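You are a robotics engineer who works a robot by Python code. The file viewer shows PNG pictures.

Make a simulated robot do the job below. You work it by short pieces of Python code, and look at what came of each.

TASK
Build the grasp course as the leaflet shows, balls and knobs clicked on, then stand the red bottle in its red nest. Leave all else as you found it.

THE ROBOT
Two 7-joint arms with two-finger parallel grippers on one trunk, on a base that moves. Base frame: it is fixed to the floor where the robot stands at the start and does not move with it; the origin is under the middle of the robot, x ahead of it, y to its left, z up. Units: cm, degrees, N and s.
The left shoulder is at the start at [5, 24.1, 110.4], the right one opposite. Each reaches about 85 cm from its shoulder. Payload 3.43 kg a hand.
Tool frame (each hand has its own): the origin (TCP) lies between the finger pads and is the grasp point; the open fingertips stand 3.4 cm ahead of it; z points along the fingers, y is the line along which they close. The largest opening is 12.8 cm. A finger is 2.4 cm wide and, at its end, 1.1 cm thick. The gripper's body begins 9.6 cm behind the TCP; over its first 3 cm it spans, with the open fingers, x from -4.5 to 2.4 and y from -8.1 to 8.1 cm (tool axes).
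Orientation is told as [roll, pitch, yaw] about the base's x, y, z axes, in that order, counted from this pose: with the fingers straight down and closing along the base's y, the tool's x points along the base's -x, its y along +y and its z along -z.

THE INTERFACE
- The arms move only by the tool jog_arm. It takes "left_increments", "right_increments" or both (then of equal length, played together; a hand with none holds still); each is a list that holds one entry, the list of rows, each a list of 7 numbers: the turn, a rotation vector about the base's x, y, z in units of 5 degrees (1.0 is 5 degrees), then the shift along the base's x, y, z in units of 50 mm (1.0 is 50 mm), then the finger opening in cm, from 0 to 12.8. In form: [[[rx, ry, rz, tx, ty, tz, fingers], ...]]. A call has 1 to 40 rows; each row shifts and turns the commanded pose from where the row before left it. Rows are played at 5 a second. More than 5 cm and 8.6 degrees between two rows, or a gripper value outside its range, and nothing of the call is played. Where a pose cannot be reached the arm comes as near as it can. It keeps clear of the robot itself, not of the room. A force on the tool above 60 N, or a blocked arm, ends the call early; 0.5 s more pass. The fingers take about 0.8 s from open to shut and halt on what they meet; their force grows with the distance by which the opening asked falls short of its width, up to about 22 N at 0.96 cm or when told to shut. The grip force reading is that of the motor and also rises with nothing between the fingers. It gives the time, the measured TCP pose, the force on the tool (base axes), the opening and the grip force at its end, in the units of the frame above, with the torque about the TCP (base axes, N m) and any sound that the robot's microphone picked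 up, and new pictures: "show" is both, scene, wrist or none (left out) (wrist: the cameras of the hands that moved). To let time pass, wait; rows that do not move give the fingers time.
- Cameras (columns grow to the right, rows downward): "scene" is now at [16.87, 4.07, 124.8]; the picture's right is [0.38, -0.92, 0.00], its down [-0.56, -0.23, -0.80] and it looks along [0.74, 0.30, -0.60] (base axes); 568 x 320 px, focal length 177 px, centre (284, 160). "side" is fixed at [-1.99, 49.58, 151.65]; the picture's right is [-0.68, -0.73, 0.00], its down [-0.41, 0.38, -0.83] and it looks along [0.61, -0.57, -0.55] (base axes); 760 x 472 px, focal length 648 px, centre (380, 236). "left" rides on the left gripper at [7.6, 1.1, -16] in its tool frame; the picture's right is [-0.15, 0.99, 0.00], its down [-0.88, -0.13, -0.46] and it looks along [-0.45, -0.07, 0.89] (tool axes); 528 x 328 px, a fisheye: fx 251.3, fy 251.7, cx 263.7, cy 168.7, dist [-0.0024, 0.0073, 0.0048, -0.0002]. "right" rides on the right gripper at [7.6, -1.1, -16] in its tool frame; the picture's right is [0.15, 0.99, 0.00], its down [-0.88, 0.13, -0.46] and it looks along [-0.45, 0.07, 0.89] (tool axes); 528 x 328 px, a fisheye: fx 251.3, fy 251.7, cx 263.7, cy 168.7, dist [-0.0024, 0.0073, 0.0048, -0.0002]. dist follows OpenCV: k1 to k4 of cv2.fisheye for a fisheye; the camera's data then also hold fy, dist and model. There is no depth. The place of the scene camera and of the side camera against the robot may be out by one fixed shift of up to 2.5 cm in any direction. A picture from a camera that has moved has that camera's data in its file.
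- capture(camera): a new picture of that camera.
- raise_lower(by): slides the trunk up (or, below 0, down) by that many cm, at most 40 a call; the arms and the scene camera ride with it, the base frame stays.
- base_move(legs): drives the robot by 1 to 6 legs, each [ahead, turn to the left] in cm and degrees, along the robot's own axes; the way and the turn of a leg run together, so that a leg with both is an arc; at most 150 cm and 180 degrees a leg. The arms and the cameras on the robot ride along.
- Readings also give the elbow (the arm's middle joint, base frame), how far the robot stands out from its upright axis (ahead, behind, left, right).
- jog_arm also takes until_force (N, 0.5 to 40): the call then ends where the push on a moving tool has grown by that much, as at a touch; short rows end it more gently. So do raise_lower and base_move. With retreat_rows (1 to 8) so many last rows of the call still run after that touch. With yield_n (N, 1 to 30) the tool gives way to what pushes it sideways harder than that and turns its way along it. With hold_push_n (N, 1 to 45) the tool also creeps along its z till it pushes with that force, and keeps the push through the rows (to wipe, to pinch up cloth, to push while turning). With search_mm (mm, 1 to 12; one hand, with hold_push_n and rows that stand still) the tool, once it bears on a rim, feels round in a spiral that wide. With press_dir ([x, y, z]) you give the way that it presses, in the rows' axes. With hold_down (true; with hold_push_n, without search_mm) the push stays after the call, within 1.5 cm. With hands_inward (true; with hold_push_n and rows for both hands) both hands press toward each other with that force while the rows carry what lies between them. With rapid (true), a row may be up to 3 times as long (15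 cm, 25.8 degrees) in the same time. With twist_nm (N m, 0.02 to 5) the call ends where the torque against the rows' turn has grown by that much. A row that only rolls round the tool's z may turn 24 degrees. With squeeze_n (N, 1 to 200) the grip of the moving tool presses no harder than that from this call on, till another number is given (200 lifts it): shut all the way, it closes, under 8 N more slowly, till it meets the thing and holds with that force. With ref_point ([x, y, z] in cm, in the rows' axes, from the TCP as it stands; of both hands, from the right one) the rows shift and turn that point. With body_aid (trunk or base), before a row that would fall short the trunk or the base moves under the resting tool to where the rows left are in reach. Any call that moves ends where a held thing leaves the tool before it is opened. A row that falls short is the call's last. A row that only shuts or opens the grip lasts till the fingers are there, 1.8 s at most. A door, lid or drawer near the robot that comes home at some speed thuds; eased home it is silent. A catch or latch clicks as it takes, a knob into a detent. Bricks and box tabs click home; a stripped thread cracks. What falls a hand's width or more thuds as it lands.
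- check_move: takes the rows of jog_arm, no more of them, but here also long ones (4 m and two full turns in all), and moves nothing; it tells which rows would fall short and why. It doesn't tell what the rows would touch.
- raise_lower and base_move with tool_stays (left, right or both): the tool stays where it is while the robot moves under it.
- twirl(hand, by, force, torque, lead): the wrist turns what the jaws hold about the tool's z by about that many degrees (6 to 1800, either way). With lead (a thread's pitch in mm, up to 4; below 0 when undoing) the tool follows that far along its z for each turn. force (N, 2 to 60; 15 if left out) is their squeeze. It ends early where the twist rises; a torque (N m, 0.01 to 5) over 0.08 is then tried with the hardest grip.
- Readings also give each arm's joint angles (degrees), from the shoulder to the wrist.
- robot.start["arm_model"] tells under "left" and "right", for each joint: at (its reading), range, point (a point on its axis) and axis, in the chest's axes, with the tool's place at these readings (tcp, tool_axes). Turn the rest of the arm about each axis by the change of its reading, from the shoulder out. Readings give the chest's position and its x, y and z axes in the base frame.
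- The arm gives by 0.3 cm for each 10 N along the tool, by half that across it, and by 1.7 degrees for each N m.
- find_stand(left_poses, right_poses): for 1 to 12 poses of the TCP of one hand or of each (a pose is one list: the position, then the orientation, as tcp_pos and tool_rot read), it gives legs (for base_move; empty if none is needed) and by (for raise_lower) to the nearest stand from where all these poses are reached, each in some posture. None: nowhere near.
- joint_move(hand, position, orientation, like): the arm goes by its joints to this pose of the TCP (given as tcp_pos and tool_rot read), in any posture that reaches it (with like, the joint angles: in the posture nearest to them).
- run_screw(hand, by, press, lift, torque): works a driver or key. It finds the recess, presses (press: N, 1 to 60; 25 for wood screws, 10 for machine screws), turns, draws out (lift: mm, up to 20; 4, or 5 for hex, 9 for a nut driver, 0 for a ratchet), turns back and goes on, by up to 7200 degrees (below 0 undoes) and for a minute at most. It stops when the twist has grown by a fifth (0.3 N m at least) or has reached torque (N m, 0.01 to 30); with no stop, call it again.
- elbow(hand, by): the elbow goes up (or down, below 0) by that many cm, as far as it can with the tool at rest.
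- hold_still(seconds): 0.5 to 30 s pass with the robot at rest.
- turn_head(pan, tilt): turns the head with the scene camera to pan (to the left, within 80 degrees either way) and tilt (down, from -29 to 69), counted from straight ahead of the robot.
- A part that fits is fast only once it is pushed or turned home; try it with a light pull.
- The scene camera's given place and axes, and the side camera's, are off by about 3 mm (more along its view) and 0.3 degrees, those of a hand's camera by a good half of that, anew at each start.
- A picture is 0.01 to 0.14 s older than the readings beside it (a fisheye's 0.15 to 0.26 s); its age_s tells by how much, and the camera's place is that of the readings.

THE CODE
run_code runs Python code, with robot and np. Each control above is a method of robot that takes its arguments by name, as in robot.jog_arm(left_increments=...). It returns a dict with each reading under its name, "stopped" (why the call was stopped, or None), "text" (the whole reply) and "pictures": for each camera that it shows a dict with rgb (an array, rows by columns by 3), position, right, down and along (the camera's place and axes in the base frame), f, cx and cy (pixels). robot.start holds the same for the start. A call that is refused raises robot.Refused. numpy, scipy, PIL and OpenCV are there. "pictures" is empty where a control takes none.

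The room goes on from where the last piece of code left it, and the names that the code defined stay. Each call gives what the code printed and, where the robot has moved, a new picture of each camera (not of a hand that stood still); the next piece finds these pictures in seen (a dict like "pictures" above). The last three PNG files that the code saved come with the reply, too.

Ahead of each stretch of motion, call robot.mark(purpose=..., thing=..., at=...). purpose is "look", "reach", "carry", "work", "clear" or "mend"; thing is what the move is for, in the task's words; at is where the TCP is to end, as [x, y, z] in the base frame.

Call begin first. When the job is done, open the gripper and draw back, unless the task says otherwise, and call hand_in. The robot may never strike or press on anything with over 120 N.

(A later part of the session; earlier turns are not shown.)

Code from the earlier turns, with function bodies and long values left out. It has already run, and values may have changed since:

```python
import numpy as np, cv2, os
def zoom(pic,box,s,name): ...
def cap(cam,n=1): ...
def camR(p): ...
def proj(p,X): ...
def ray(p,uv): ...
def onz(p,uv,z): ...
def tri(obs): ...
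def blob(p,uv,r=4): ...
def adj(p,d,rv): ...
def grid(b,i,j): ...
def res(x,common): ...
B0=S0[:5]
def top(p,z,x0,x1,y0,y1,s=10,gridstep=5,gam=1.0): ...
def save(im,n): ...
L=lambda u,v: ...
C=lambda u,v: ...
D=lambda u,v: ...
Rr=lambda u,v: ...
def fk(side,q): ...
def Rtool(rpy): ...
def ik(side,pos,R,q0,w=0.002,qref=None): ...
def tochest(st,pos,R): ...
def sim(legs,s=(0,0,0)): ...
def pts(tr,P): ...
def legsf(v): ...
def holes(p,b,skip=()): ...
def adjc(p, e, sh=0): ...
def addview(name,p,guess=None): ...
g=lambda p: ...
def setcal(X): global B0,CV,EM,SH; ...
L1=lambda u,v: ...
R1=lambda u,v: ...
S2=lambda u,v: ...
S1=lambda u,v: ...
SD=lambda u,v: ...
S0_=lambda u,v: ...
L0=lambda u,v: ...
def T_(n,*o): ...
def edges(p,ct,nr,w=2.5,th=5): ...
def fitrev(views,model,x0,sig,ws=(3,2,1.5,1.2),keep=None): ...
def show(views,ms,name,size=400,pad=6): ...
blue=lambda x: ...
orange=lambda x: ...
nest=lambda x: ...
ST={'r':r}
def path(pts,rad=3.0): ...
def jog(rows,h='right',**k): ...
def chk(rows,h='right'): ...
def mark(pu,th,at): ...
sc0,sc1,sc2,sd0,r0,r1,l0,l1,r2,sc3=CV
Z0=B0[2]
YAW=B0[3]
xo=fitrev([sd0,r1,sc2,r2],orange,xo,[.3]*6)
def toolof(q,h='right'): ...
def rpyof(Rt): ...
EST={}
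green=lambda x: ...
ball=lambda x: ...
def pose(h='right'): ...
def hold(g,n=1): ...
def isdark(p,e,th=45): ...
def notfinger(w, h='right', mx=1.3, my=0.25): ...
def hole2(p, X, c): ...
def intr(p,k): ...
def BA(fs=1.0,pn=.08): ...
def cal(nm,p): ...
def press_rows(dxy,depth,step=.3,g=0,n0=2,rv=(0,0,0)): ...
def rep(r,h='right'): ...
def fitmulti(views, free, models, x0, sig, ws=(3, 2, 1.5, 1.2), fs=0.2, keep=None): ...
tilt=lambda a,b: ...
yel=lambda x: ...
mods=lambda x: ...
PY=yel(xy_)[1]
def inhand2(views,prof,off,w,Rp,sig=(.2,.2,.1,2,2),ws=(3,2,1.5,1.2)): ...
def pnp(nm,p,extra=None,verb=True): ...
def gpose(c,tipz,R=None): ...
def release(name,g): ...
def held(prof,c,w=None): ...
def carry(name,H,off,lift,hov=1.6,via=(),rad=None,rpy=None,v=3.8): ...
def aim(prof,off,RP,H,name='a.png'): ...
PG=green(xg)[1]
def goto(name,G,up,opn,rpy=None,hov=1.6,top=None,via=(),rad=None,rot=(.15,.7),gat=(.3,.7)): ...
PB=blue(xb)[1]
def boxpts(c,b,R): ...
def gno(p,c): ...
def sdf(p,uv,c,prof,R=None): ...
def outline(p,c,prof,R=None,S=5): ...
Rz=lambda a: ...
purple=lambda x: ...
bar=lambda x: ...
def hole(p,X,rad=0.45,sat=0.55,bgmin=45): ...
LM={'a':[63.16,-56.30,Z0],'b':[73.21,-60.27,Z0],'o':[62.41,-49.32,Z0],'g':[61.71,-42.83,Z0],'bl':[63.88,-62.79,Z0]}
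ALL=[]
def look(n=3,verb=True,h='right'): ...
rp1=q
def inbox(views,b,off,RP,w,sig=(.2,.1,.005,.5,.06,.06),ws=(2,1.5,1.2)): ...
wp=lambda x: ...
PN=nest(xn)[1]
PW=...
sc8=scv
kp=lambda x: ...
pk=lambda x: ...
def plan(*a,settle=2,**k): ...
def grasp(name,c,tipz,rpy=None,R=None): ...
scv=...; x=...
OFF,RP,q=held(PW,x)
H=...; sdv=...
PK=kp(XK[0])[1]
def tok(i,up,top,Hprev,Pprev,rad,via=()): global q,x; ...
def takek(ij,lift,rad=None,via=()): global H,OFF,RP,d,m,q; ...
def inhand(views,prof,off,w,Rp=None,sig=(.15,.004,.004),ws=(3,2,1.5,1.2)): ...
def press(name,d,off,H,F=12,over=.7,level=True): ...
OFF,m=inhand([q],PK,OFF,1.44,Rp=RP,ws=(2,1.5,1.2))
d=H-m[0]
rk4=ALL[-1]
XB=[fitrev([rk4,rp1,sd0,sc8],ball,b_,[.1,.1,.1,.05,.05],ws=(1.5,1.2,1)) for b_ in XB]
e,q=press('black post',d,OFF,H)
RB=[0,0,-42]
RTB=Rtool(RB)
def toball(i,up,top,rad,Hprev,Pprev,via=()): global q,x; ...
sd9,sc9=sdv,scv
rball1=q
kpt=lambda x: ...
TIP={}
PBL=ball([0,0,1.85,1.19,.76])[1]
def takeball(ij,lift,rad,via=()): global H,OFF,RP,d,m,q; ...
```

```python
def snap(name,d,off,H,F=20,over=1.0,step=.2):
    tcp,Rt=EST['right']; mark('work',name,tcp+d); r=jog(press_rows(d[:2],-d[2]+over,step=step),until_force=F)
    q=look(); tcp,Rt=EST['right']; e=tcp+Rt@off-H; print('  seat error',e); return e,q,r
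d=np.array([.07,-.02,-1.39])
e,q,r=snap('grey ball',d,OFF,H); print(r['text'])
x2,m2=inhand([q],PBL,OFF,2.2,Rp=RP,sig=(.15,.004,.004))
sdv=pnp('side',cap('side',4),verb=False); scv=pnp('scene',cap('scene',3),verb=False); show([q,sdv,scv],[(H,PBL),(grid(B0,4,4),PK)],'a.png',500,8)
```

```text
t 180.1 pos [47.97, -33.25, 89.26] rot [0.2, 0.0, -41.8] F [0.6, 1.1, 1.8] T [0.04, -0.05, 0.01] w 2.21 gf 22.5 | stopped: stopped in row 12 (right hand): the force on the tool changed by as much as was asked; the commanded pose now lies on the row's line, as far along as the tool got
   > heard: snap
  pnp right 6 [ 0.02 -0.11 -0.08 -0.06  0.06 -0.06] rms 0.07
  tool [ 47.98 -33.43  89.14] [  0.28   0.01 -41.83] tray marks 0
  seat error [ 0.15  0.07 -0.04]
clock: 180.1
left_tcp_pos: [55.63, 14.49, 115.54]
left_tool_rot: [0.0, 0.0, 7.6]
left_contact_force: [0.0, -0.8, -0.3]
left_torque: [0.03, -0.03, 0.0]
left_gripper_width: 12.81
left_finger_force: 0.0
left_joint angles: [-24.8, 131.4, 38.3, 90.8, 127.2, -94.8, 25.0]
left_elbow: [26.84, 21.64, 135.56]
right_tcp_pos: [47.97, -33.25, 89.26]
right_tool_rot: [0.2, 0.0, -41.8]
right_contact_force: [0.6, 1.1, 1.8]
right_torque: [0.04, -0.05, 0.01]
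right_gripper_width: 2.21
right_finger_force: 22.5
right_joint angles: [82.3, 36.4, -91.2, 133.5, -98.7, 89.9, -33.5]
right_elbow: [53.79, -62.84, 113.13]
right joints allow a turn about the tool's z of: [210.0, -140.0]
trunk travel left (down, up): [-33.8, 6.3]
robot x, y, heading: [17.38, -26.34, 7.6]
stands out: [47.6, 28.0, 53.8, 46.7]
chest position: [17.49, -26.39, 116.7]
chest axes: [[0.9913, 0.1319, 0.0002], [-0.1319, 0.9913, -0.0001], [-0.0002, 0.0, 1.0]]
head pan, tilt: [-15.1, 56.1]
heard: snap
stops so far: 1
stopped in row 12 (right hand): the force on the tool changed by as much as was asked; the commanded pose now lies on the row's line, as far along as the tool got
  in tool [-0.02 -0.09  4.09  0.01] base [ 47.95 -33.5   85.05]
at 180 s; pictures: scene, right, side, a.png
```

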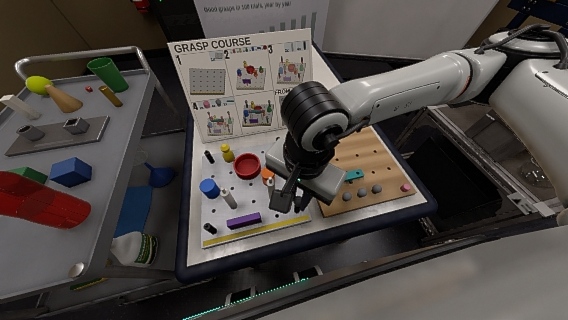

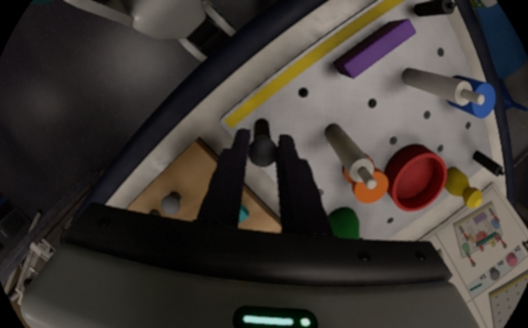

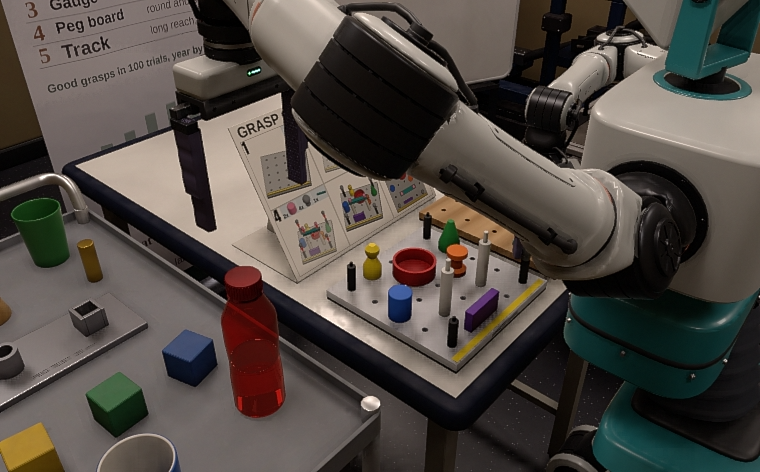

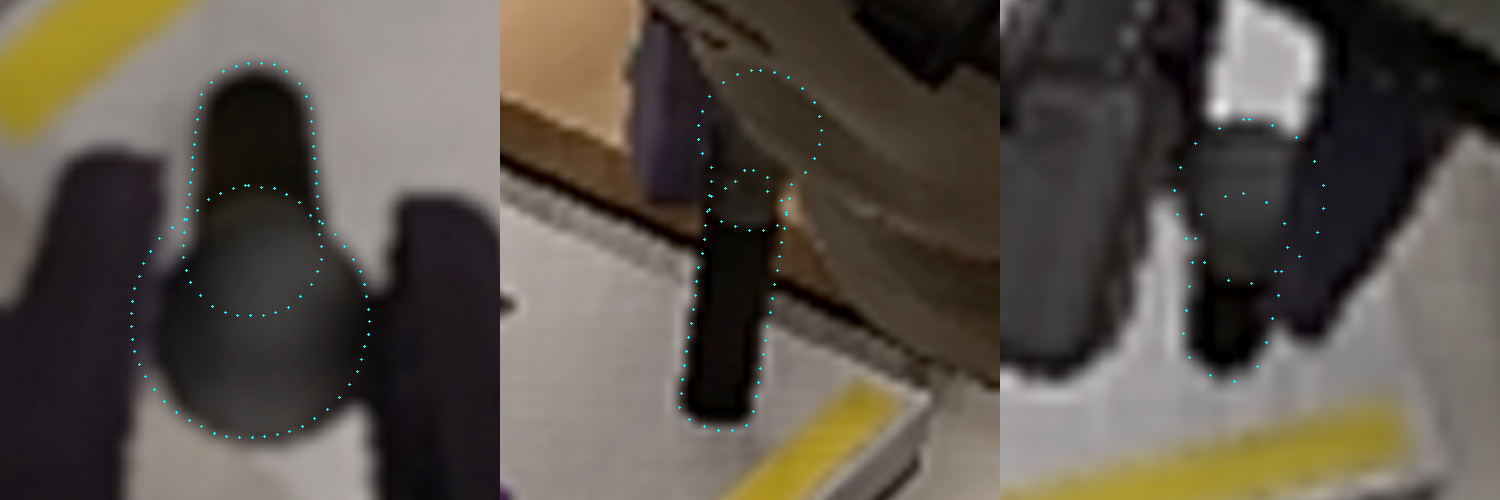

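```python
qa,sda=q,sdv
mark('work','grey ball',EST['right'][0]+[0,0,.35])
r=jog([[-0.,0,0,-.1/5,-.04/5,.12/5,0],[0,0,0,0,0,.12/5,0],[0,0,0,0,0,.12/5,0]]+hold(0,2),until_force=4)
q=look(); sdv=pnp('side',cap('side',4),verb=False)
save(np.vstack([show([qa,sda],[(H,PBL),(grid(B0,4,4),PK)],None,500,8),show([q,sdv],[(H,PBL),(grid(B0,4,4),PK)],None,500,8)]),'a.png')
```

```text
t 181.2 pos [47.86, -33.42, 89.56] rot [0.6, 0.1, -41.9] F [2.4, 2.3, -0.8] T [0.21, -0.16, 0.01] w 2.21 gf 22.3 | stopped: None
  pnp right 6 [-0.08 -0.2   0.03 -0.06  0.   -0.08] rms 0.05
  tool [ 47.86 -33.5   89.48] [  0.54  -0.01 -41.79] tray marks 0
at 181 s; pictures: scene, right, side, a.png
```

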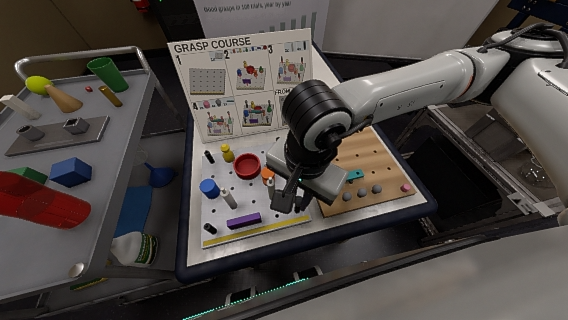

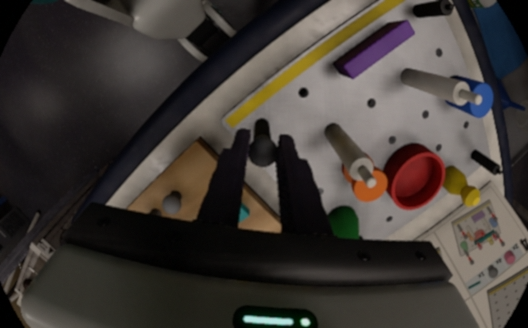

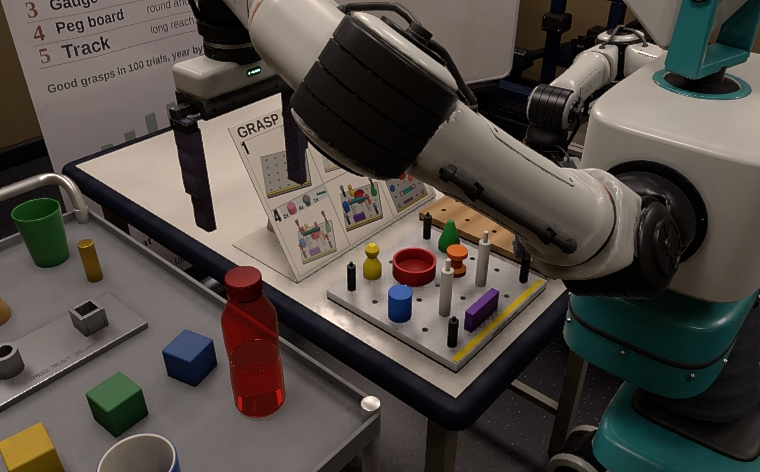

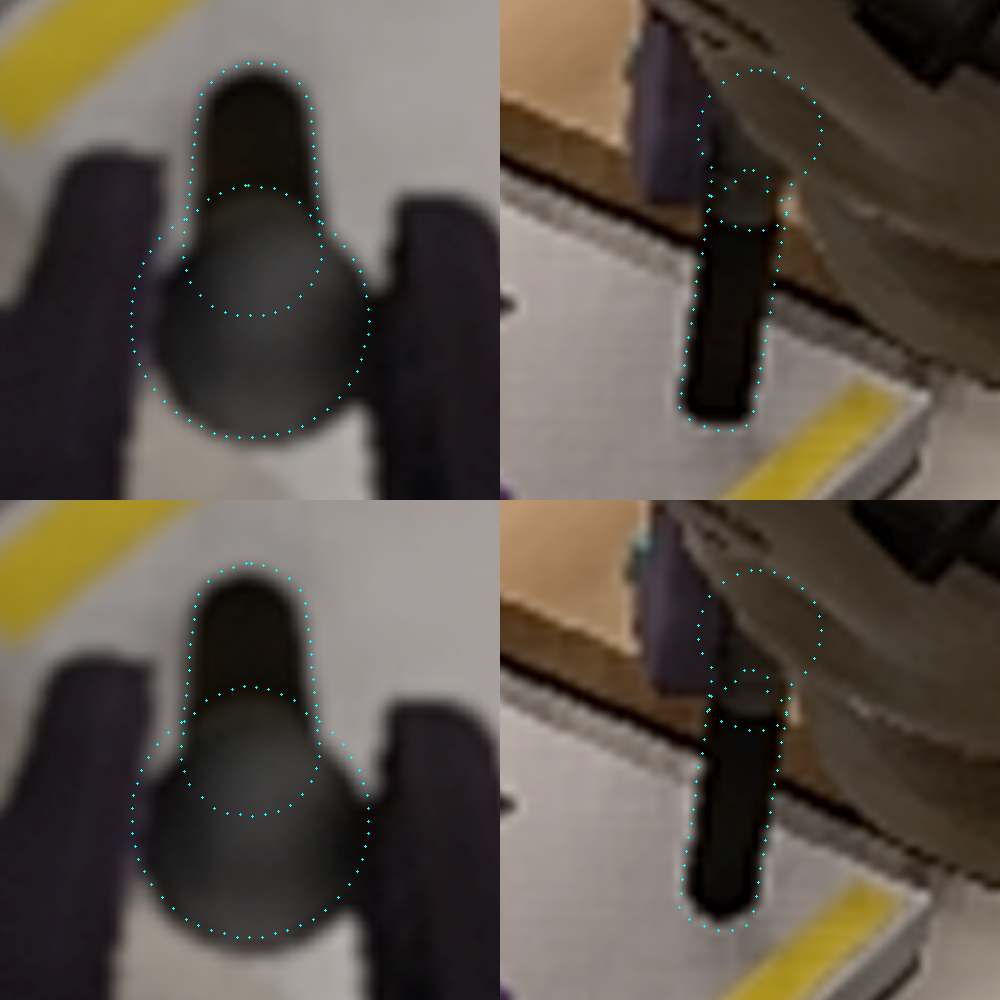

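```python
mark('work','grey ball',EST['right'][0]-[0,0,.35])
r=jog(press_rows([.06,.05],.9,step=.2),until_force=8)
q=look(); tcp,Rt=EST['right']; e=tcp+Rt@OFF-H; print('seat error',e)
if abs(e[2])<.15:
    release('grey ball',3.7)
    toball(1,4.2,8,[1.5,4],None,[(H,PBL),(grid(B0,4,4),PK)])
```

```text
t 182.8 pos [47.96, -33.4, 89.17] rot [0.4, -0.1, -41.8] F [0.2, 0.8, 0.4] T [0.04, -0.01, -0.01] w 2.21 gf 22.4 | stopped: stopped in row 5 (right hand): the force on the tool changed by as much as was asked; the commanded pose now lies on the row's line, as far along as the tool got
  pnp right 6 [-0.04 -0.14  0.02 -0.05 -0.   -0.06] rms 0.05
  tool [ 47.9  -33.47  89.18] [  0.44   0.   -41.81] tray marks 0
seat error [ 0.08  0.04 -0.  ]
t 183.5 pos [47.83, -33.37, 89.19] rot [0.0, -0.2, -41.8] F [0.4, 0.1, 0.3] T [0.01, -0.03, 0.0] w 3.7 gf 0.2 | stopped: None
t 186.0 pos [49.31, -47.43, 85.72] rot [-0.5, 0.0, -42.2] F [0.5, -0.4, 0.0] T [-0.02, -0.01, 0.01] w 3.7 gf 0.0 | stopped: None
  pnp right 6 [-0.04 -0.08  0.06 -0.02  0.04 -0.05] rms 0.06
  tool [ 49.26 -47.59  85.72] [ -0.55  -0.11 -42.36] tray marks 1
[ 49.3  -47.52] [ 49.34 -47.49]
  pnp side 4 [-0.   -0.    0.   -0.01 -0.    0.02] rms 0.08
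  pnp scene 6 [ 0.   -0.03  0.02 -0.02 -0.   -0.02] rms 0.07
at 186 s; pictures: scene, right, side, b.png
```

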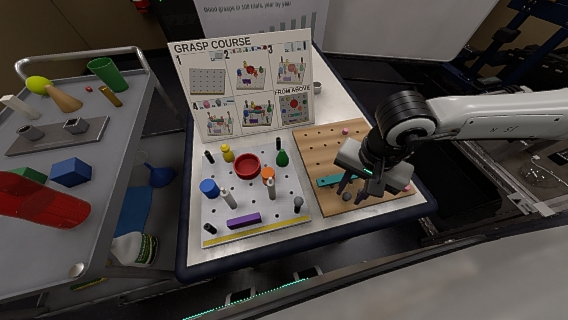

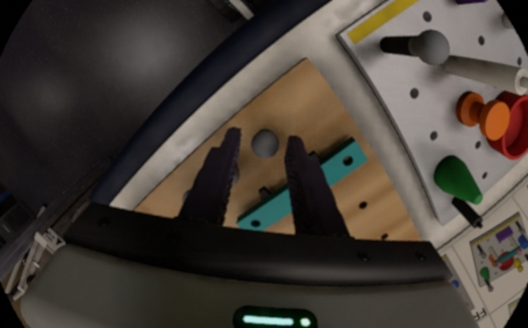

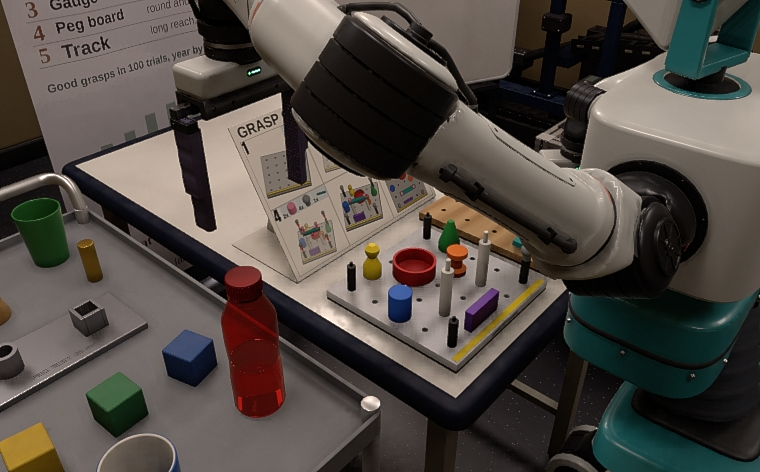

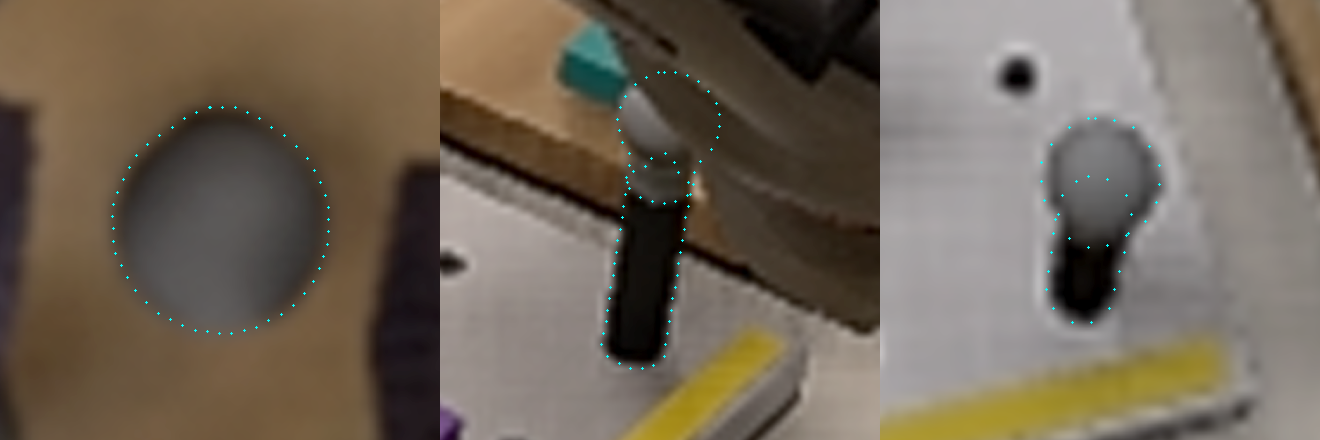

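```python
takeball((4,0),11,[3.5,3])
```

```text
t 187.5 pos [49.39, -47.13, 84.17] rot [-0.1, 0.2, -41.8] F [0.6, -0.3, 0.0] T [0.0, -0.01, 0.01] w 2.19 gf 21.9 | stopped: None
  pnp right 6 [-0.01 -0.11  0.01 -0.    0.05 -0.01] rms 0.05
  tool [ 49.42 -47.51  84.15] [ -0.14   0.18 -41.83] tray marks 1
  in tool [ 0.06 -0.06  4.07  0.01] base [ 49.32 -47.52  80.07]
t 191.4 pos [45.45, -11.74, 90.5] rot [0.1, -0.1, -41.9] F [0.0, 0.9, 0.4] T [0.01, 0.0, -0.01] w 2.19 gf 22.6 | stopped: None
  pnp right 0 [0. 0. 0. 0. 0. 0.] rms None
  tool [ 45.61 -11.76  90.5 ] [  0.18  -0.19 -41.8 ] tray marks 0
  in tool [ 0.08 -0.09  4.07  0.01] base [ 45.51 -11.77  86.43]
  to go [-0.08 -0.26 -1.33] axis [-0.49  0.01]
at 191 s; pictures: scene, right, side, a.png
```

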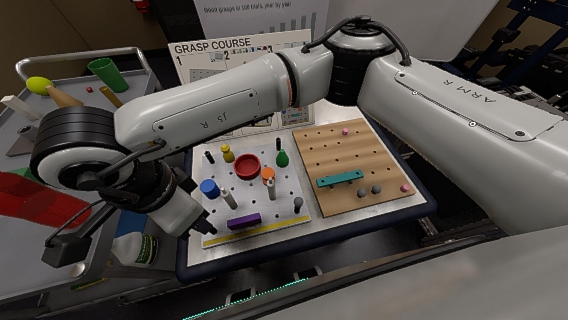

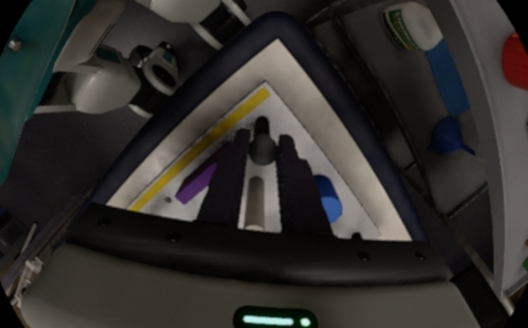

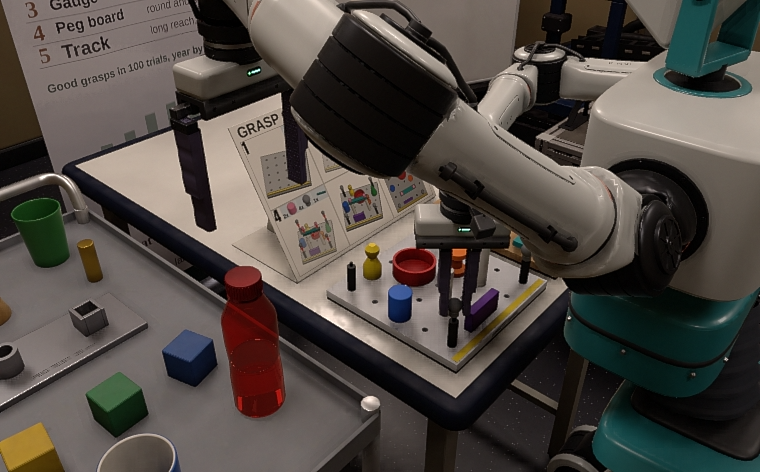

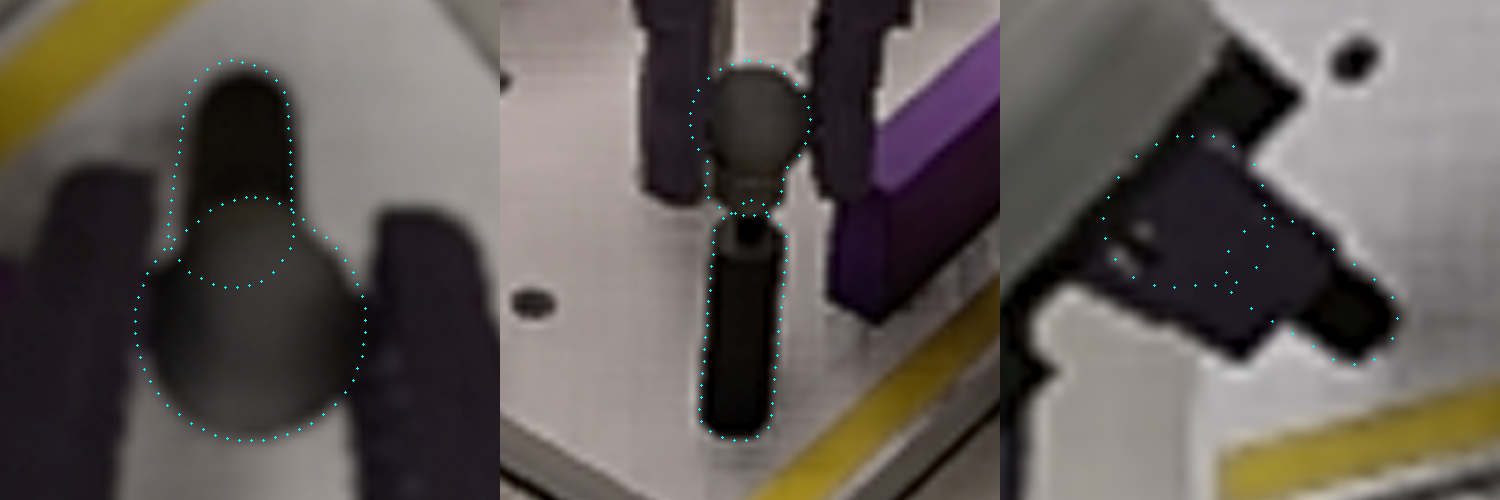

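```python
def bpt(u,v,z=0): return B0[:3]+Rz(YAW)@[u,v,z]
stripe=lambda x:(bpt(x[0],x[1]),dict(lx=x[2],ly=x[3],z0=0,z1=.02),Rz(YAW))
cands=[sd0,sc3,sc9,CV[-1] if False else r2]
xs_=fitrev([sd0,sc3,sc9,rk4,rball1],stripe,[-13.0,0,1.1,26.6],[.3,.3,.2,.4],ws=(2,1.5,1.2)); print('stripe',xs_)
BUILT={'stripe':stripe(xs_),'purple':((grid(B0,4,1)+grid(B0,4,2))/2,dict(lx=1.5,ly=7.82,z0=0,z1=4.02),Rz(YAW)),'blue':(grid(B0,2,0),PB),'w1':(grid(B0,3,1),PW),'w2':(grid(B0,3,3),PW),'nest':(grid(B0,1,2),PN),'green':(grid(B0,1,4),PG),'orange':(grid(B0,2,3),orange(xo)[1])}
def handkeep(w,held_m=None):
    nf=notfinger(w,mx=1.45,my=.3)
    def f(n,p,e):
        ok=nf(n,p,e)&(e[:,1]<200+(e[:,0]-90)*.1)
        if held_m is not None:
            tcp,Rt=EST['right']; pp=dict(p); pp['position']=ALL[-1]['position']; ok&=sdf(pp,e,*held_m)>.25
        return ok
    return f
q=ALL[-1]; post=(grid(B0,4,0),PK)
for ms in ([post],[BUILT['stripe']],[post,BUILT['stripe'],BUILT['w1'],BUILT['blue'],BUILT['purple']]):
    x3,o_,V_=fitmulti([q],[0],lambda x:ms,[0.],[1.],ws=(3,2,1.5),fs=.15,keep=handkeep(2.2,m)); print(o_)
q2=V_[0]; EST['right']=toolof(q2); tcp,Rt=EST['right']; mb=(tcp+Rt@[OFF[0],-.07,OFF[2]],PBL); print('to go',H-mb[0])
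sdv=pnp('side',cap('side',4),verb=False)
xs,ms_=inhand2([sdv],PBL,[OFF[0],-.07,OFF[2]],2.2,RP,sig=(.02,.2,.1,.5,.5),ws=(1.5,1.2,1)); print('side says to go',H-ms_[0])
save(np.hstack([show([q2],ms+[mb],None,800,8),show([sdv],[mb,post],None,800,6)]),'a.png')
```

```text
stripe [-13.13   0.02   1.17  27.03]
[-0.18 -0.04  0.  ]
[ 0.8  -0.43 -5.41]
[-0.15 -0.02  0.11]
to go [ 0.06 -0.25 -1.44]
in tool [ 0.08 -0.04  4.13 -0.44 -0.12] base [ 45.39 -11.76  86.48] axis [-0.61  0.45]
side says to go [ 0.04 -0.27 -1.38]
at 191 s; pictures: a.png
```

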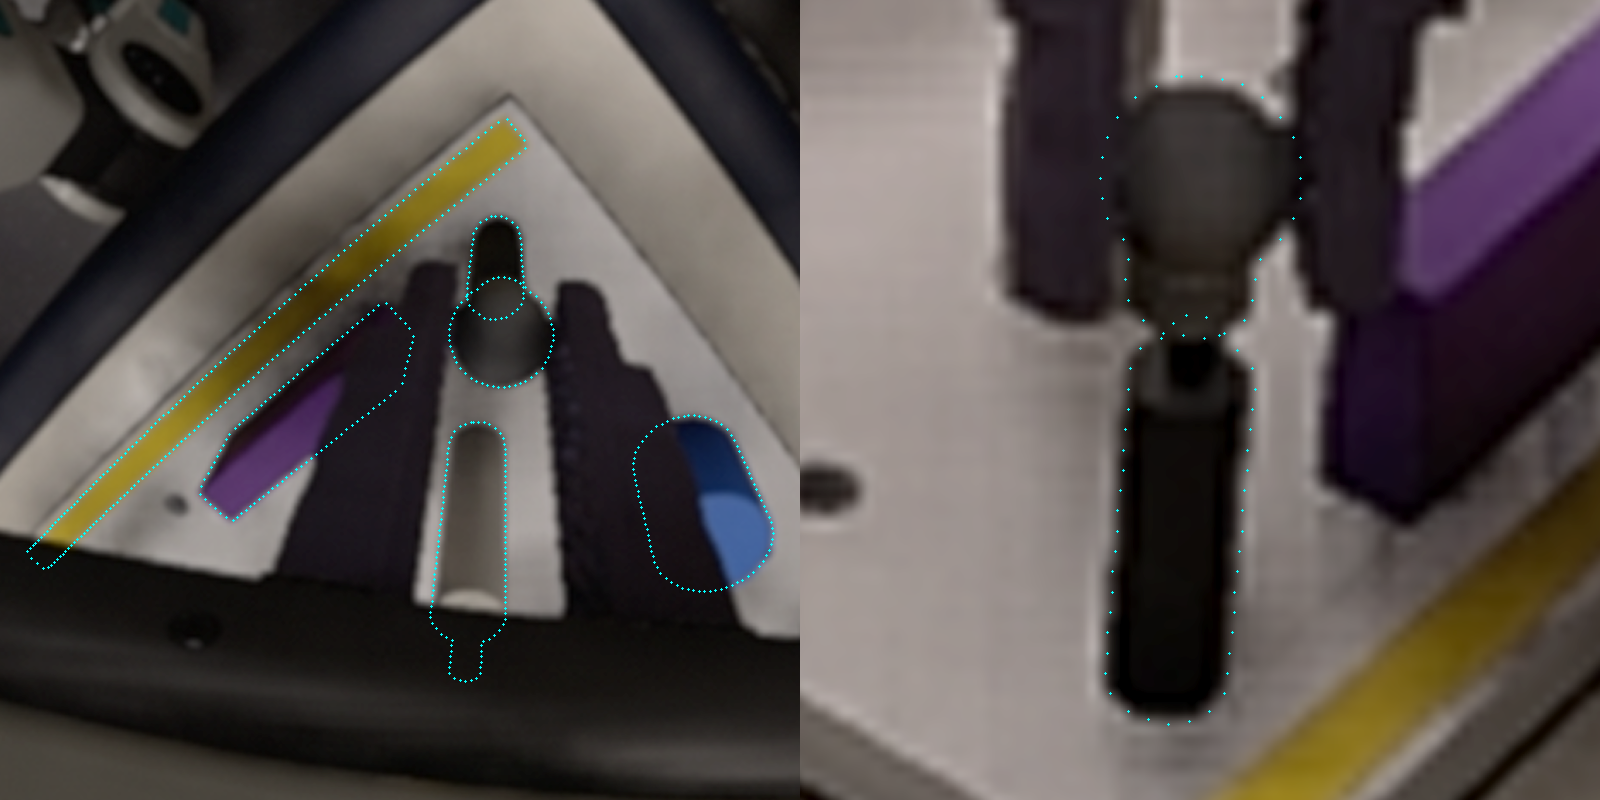

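```python
def locate(ms,w,held_m,fs=.15):
    q=look(verb=False); tcp,Rt=EST['right']; hm=held_m(tcp,Rt)
    x3,o_,V_=fitmulti([q],[0],lambda x:ms,[0.],[1.],ws=(3,2,1.5),fs=fs,keep=handkeep(w,hm)); EST['right']=toolof(V_[0]); print('  located',o_,EST['right'][0]); return V_[0]
def snapball(ij,d,ms):
    global q,sdv,e,ok
    tcp,Rt=EST['right']; mark('work','grey ball',tcp+d); r=jog(press_rows(d[:2],-d[2]+1.0,step=.2),until_force=20); ok='heard' in r['text']
    hm=lambda tcp,Rt:(tcp+Rt@OFF,PBL)
    q=locate(ms,2.2,hm); tcp,Rt=EST['right']; e=tcp+Rt@OFF-H; print('  seat error',e)
    sdv=pnp('side',cap('side',4),verb=False); mm=[(H,PBL),(grid(B0,*ij),PK)]; ims=[show([q,sdv],mm,None,500,8)]
    if ok and abs(e[2])<.2:
        mark('work','grey ball',tcp+[0,0,.35]); jog([[0,0,0,0,0,.18/5,0]]*2+hold(0,2),until_force=4)
        q=locate(ms,2.2,hm); sdv=pnp('side',cap('side',4),verb=False); ims.append(show([q,sdv],mm,None,500,8))
    save(np.vstack(ims),'a.png')
OFF=np.array([OFF[0],-.07,OFF[2]])
MS=[BUILT[k] for k in('stripe','w1','blue','purple')]
snapball((4,0),np.array([.04,-.25,-1.4]),MS)
```

```text
t 194.4 pos [45.66, -11.98, 89.19] rot [0.3, 0.0, -41.9] F [0.6, 0.8, 1.4] T [0.14, -0.08, 0.0] w 2.19 gf 21.5 | stopped: stopped in row 12 (right hand): the force on the tool changed by as much as was asked; the commanded pose now lies on the row's line, as far along as the tool got
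   > heard: snap
  located [-0.22 -0.2   0.14] [ 45.52 -12.02  89.29]
  seat error [0.   0.02 0.12]
t 195.4 pos [45.56, -12.02, 89.55] rot [0.3, 0.0, -42.0] F [0.0, 1.5, -0.9] T [0.22, 0.01, 0.02] w 2.19 gf 22.2 | stopped: None
  located [-0.08 -0.15  0.09] [ 45.51 -12.08  89.6 ]
at 195 s; pictures: scene, right, side, a.png
```

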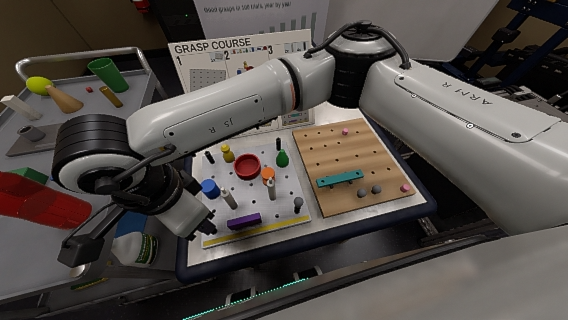

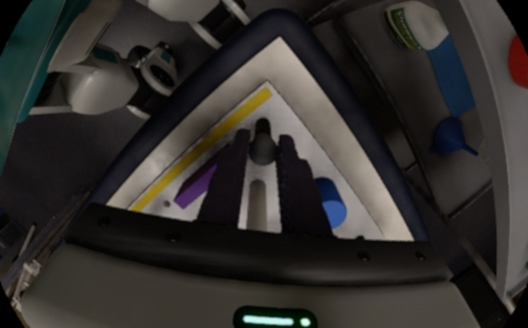

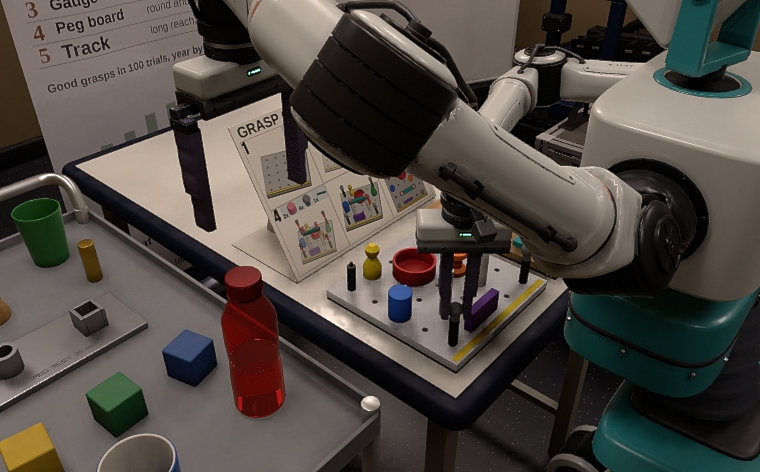

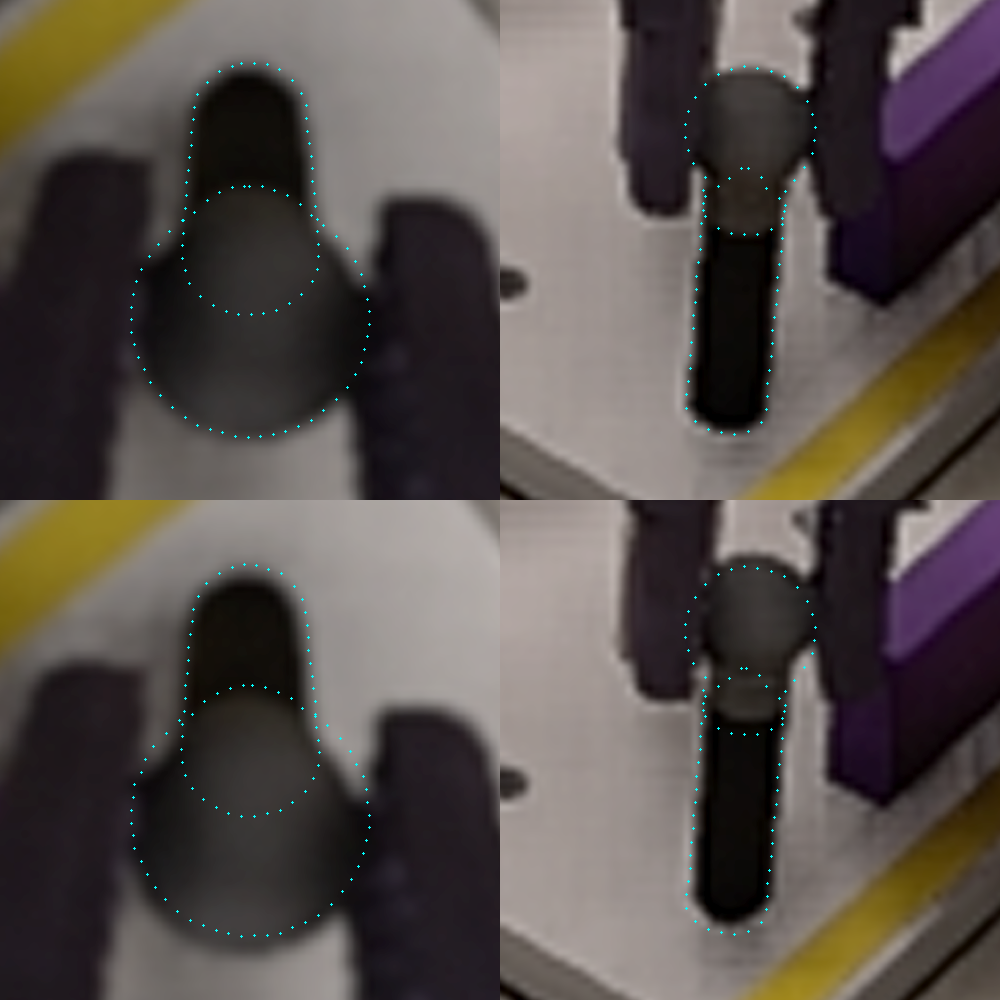

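```python
def home(name,ms):
    mark('work',name,EST['right'][0]-[0,0,.35]); jog(press_rows([0,0],.9,step=.2),until_force=8)
    locate(ms,2.2,lambda tcp,Rt:(tcp+Rt@OFF,PBL)); tcp,Rt=EST['right']; e=tcp+Rt@OFF-H; print('seat error',e); return e
e=home('grey ball',MS)
if abs(e[2])<.2:
    release('grey ball',3.7)
    toball(2,6,11,[3,5],None,[(H,PBL),(grid(B0,4,0),PK)])
```

```text
t 197.0 pos [45.54, -11.88, 89.26] rot [0.3, -0.1, -41.8] F [0.2, 0.4, 1.6] T [0.06, -0.01, -0.01] w 2.19 gf 22.3 | stopped: stopped in row 5 (right hand): the force on the tool changed by as much as was asked; the commanded pose now lies on the row's line, as far along as the tool got
  located [-0.14 -0.18  0.24] [ 45.51 -12.04  89.26]
seat error [-0.01 -0.    0.09]
t 197.8 pos [45.46, -12.05, 89.24] rot [0.3, 0.0, -41.8] F [0.4, -1.0, 0.9] T [-0.01, 0.02, -0.02] w 3.71 gf 0.2 | stopped: None
t 201.9 pos [49.91, -51.85, 85.7] rot [0.0, 0.2, -42.2] F [0.3, 0.9, 0.9] T [-0.01, -0.03, 0.01] w 3.71 gf 0.1 | stopped: None
  pnp right 4 [-0.02 -0.03 -0.05 -0.   -0.03 -0.03] rms 0.11
  tool [ 49.84 -52.07  85.59] [ -0.03   0.15 -42.28] tray marks 2
[ 49.8  -51.99] [ 49.79 -51.9 ]
  pnp side 4 [ 0.01 -0.   -0.    0.01 -0.02  0.01] rms 0.27
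  pnp scene 6 [-0.   -0.03  0.02 -0.02 -0.   -0.02] rms 0.08
at 202 s; pictures: scene, right, side, b.png
```

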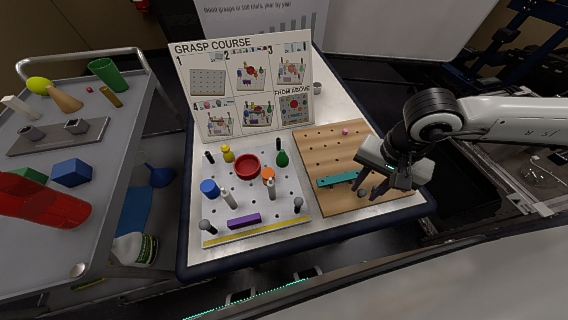

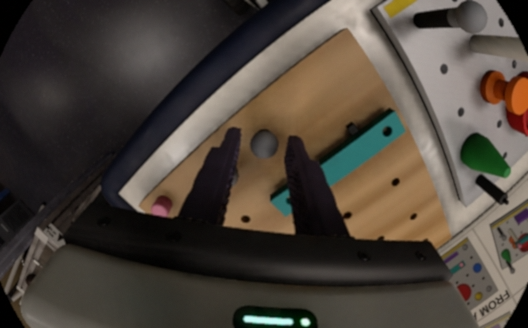

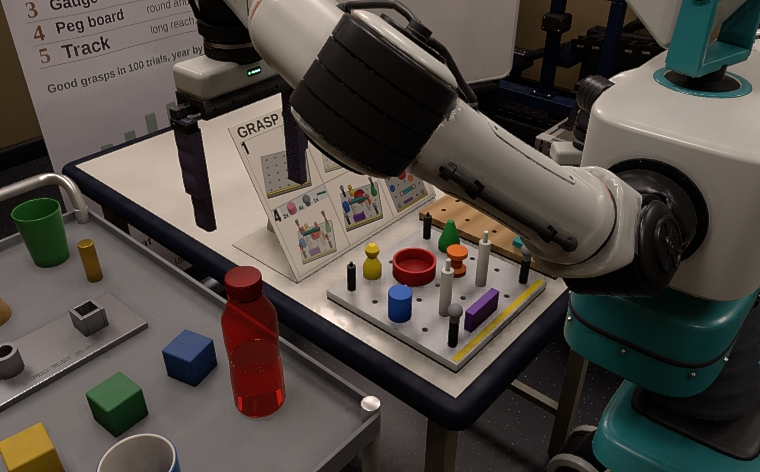

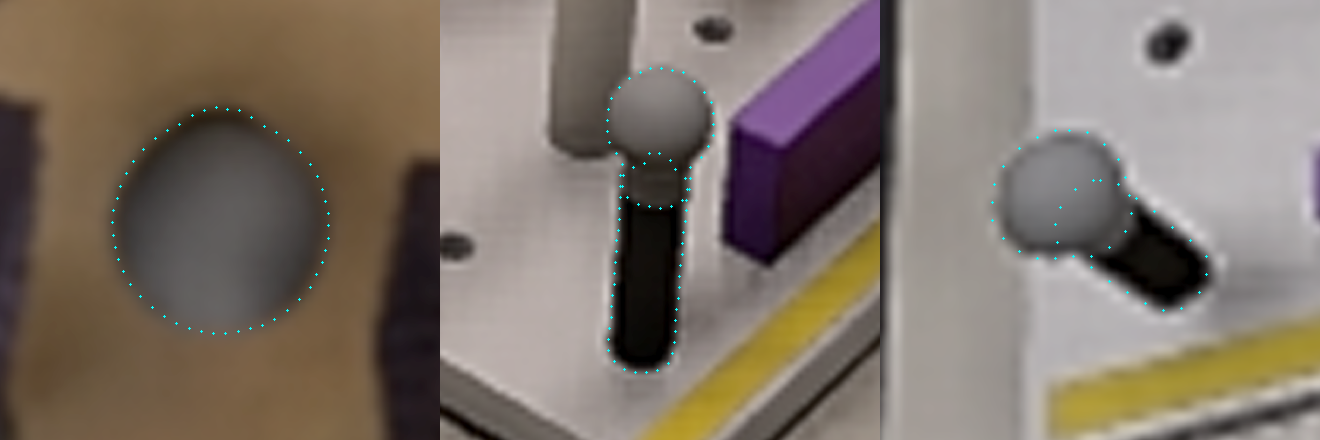

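```python
BUILT['yellow']=(grid(B0,0,1),PY)
takeball((0,0),10,[6,2.4])
MS=[BUILT[k] for k in('blue','nest','yellow','w1')]+[(grid(B0,0,0),PK)]
def aimball(ij,MS):
    global d,q
    OFF[1]=-.07; q=locate(MS,2.2,lambda tcp,Rt:(tcp+Rt@OFF,PBL),fs=.08); tcp,Rt=EST['right']; mb=(tcp+Rt@OFF,PBL); d=H-mb[0]; print('to go',d)
    sdv=pnp('side',cap('side',4),verb=False); xs,ms_=inhand2([sdv],PBL,OFF,2.2,RP,sig=(.02,.2,.1,.5,.5),ws=(1.5,1.2,1)); print('side says to go',H-ms_[0])
    save(np.hstack([show([q],MS+[mb],None,700,8),show([sdv],[mb,(grid(B0,*ij),PK)],None,700,6)]),'b.png')
aimball((0,0),MS)
```

```text
t 203.4 pos [49.81, -51.7, 84.21] rot [0.0, 0.2, -41.7] F [0.2, -0.5, -0.5] T [0.0, 0.04, 0.02] w 2.19 gf 21.9 | stopped: None
  pnp right 5 [-0.14 -0.25 -0.12  0.02 -0.02 -0.06] rms 0.16
  tool [ 49.81 -52.01  84.15] [  0.05   0.1  -41.8 ] tray marks 3
  in tool [-0.03 -0.1   4.07  0.  ] base [ 49.75 -52.09  80.07]
t 207.7 pos [67.08, -9.28, 90.49] rot [-0.1, -0.3, -41.9] F [-0.9, 0.0, 0.4] T [0.0, 0.0, 0.01] w 2.2 gf 21.6 | stopped: None
  pnp right 5 [-0.01  0.03  0.01  0.03 -0.    0.03] rms 0.06
  tool [67.1  -9.47 90.55] [ -0.11  -0.32 -41.89] tray marks 0
  in tool [-0.02 -0.09  4.07 -0.  ] base [67.07 -9.57 86.48]
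  to go [-0.11 -0.11 -1.38] axis [-0.2  0.4]
  located [-0.01  0.01 -0.  ] [67.09 -9.46 90.55]
to go [-0.11 -0.13 -1.38]
in tool [-0.02 -0.12  4.09  0.01 -0.12] base [67.04 -9.58 86.46] axis [-0.32  0.38]
side says to go [-0.08 -0.09 -1.37]
at 208 s; pictures: scene, right, side, a.png, b.png
```

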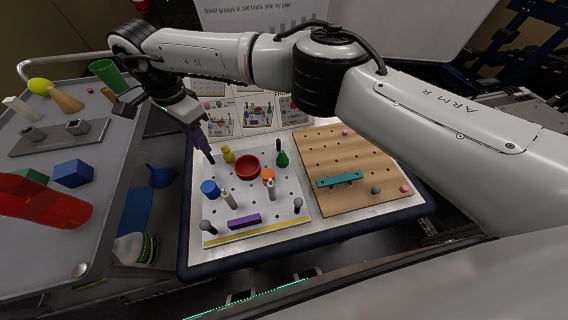

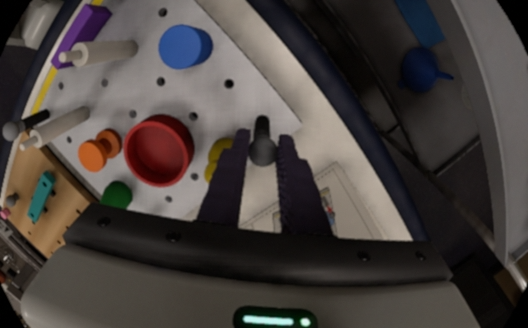

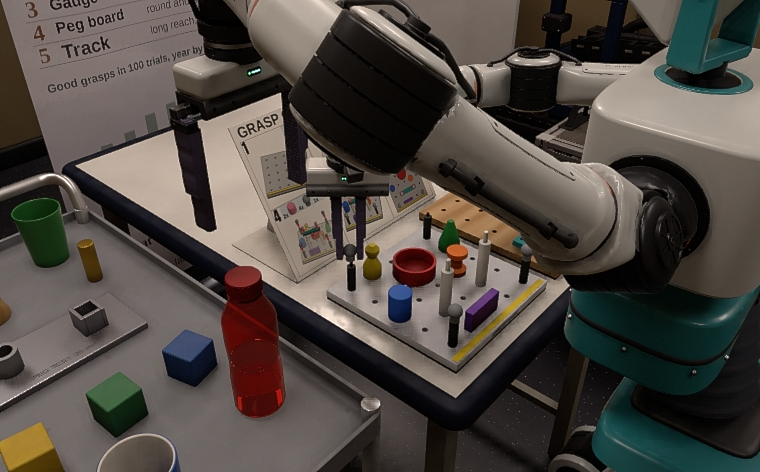

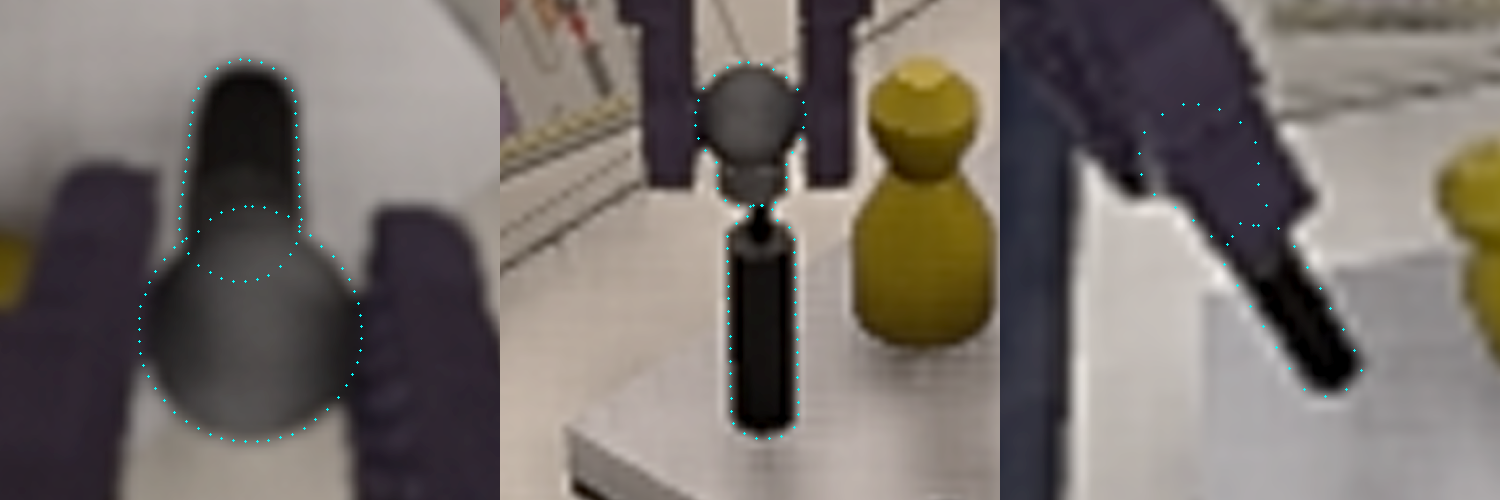

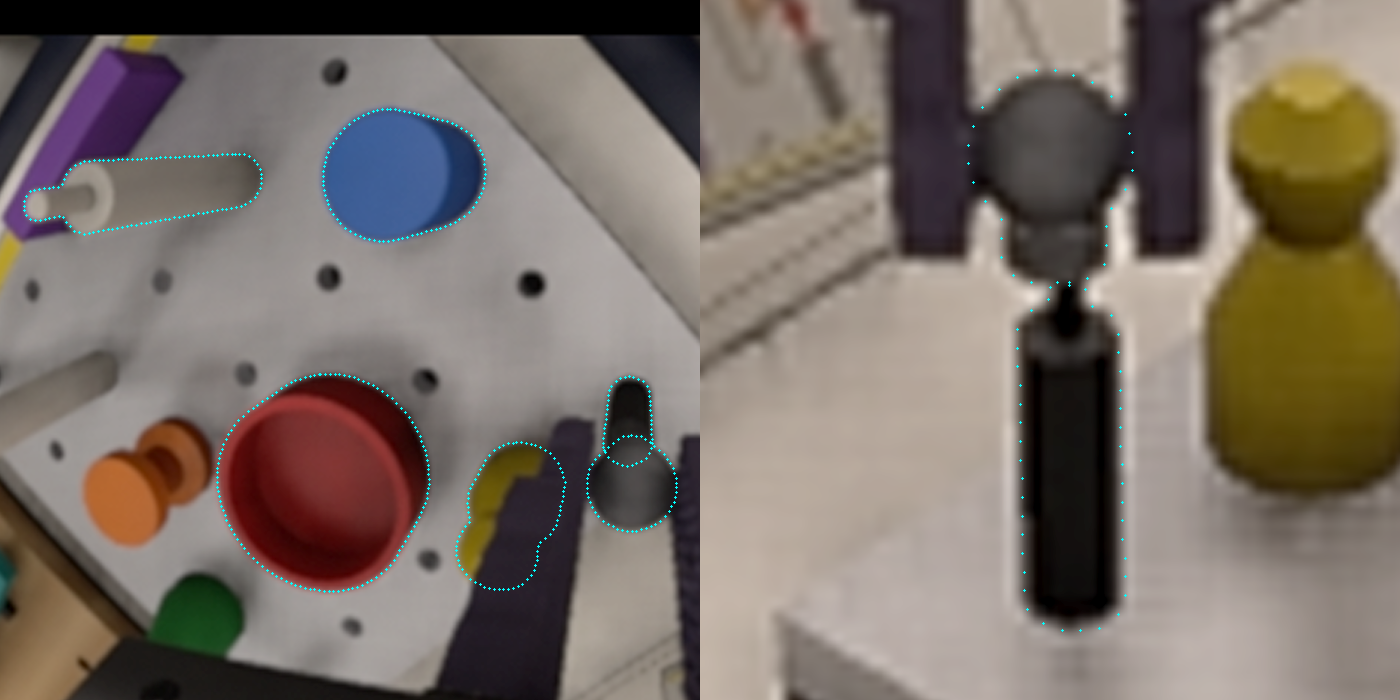

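```python
MS=MS[:-1]; snapball((0,0),np.array([-.10,-.11,-1.38]),MS)
```

```text
t 210.9 pos [67.02, -9.46, 89.25] rot [-0.1, -0.3, -41.9] F [0.7, -0.4, 2.7] T [0.0, -0.02, 0.01] w 2.2 gf 22.5 | stopped: stopped in row 12 (right hand): the force on the tool changed by as much as was asked; the commanded pose now lies on the row's line, as far along as the tool got
   > heard: snap
  located [0.   0.03 0.03] [67.02 -9.47 89.23]
  seat error [0.04 0.12 0.06]
t 211.8 pos [66.91, -9.36, 89.41] rot [-0.2, -0.2, -41.9] F [-0.6, -0.1, -0.8] T [0.0, -0.02, 0.0] w 2.2 gf 21.9 | stopped: None
  located [0.   0.03 0.03] [67.01 -9.49 89.44]
at 212 s; pictures: scene, right, side, a.png
```

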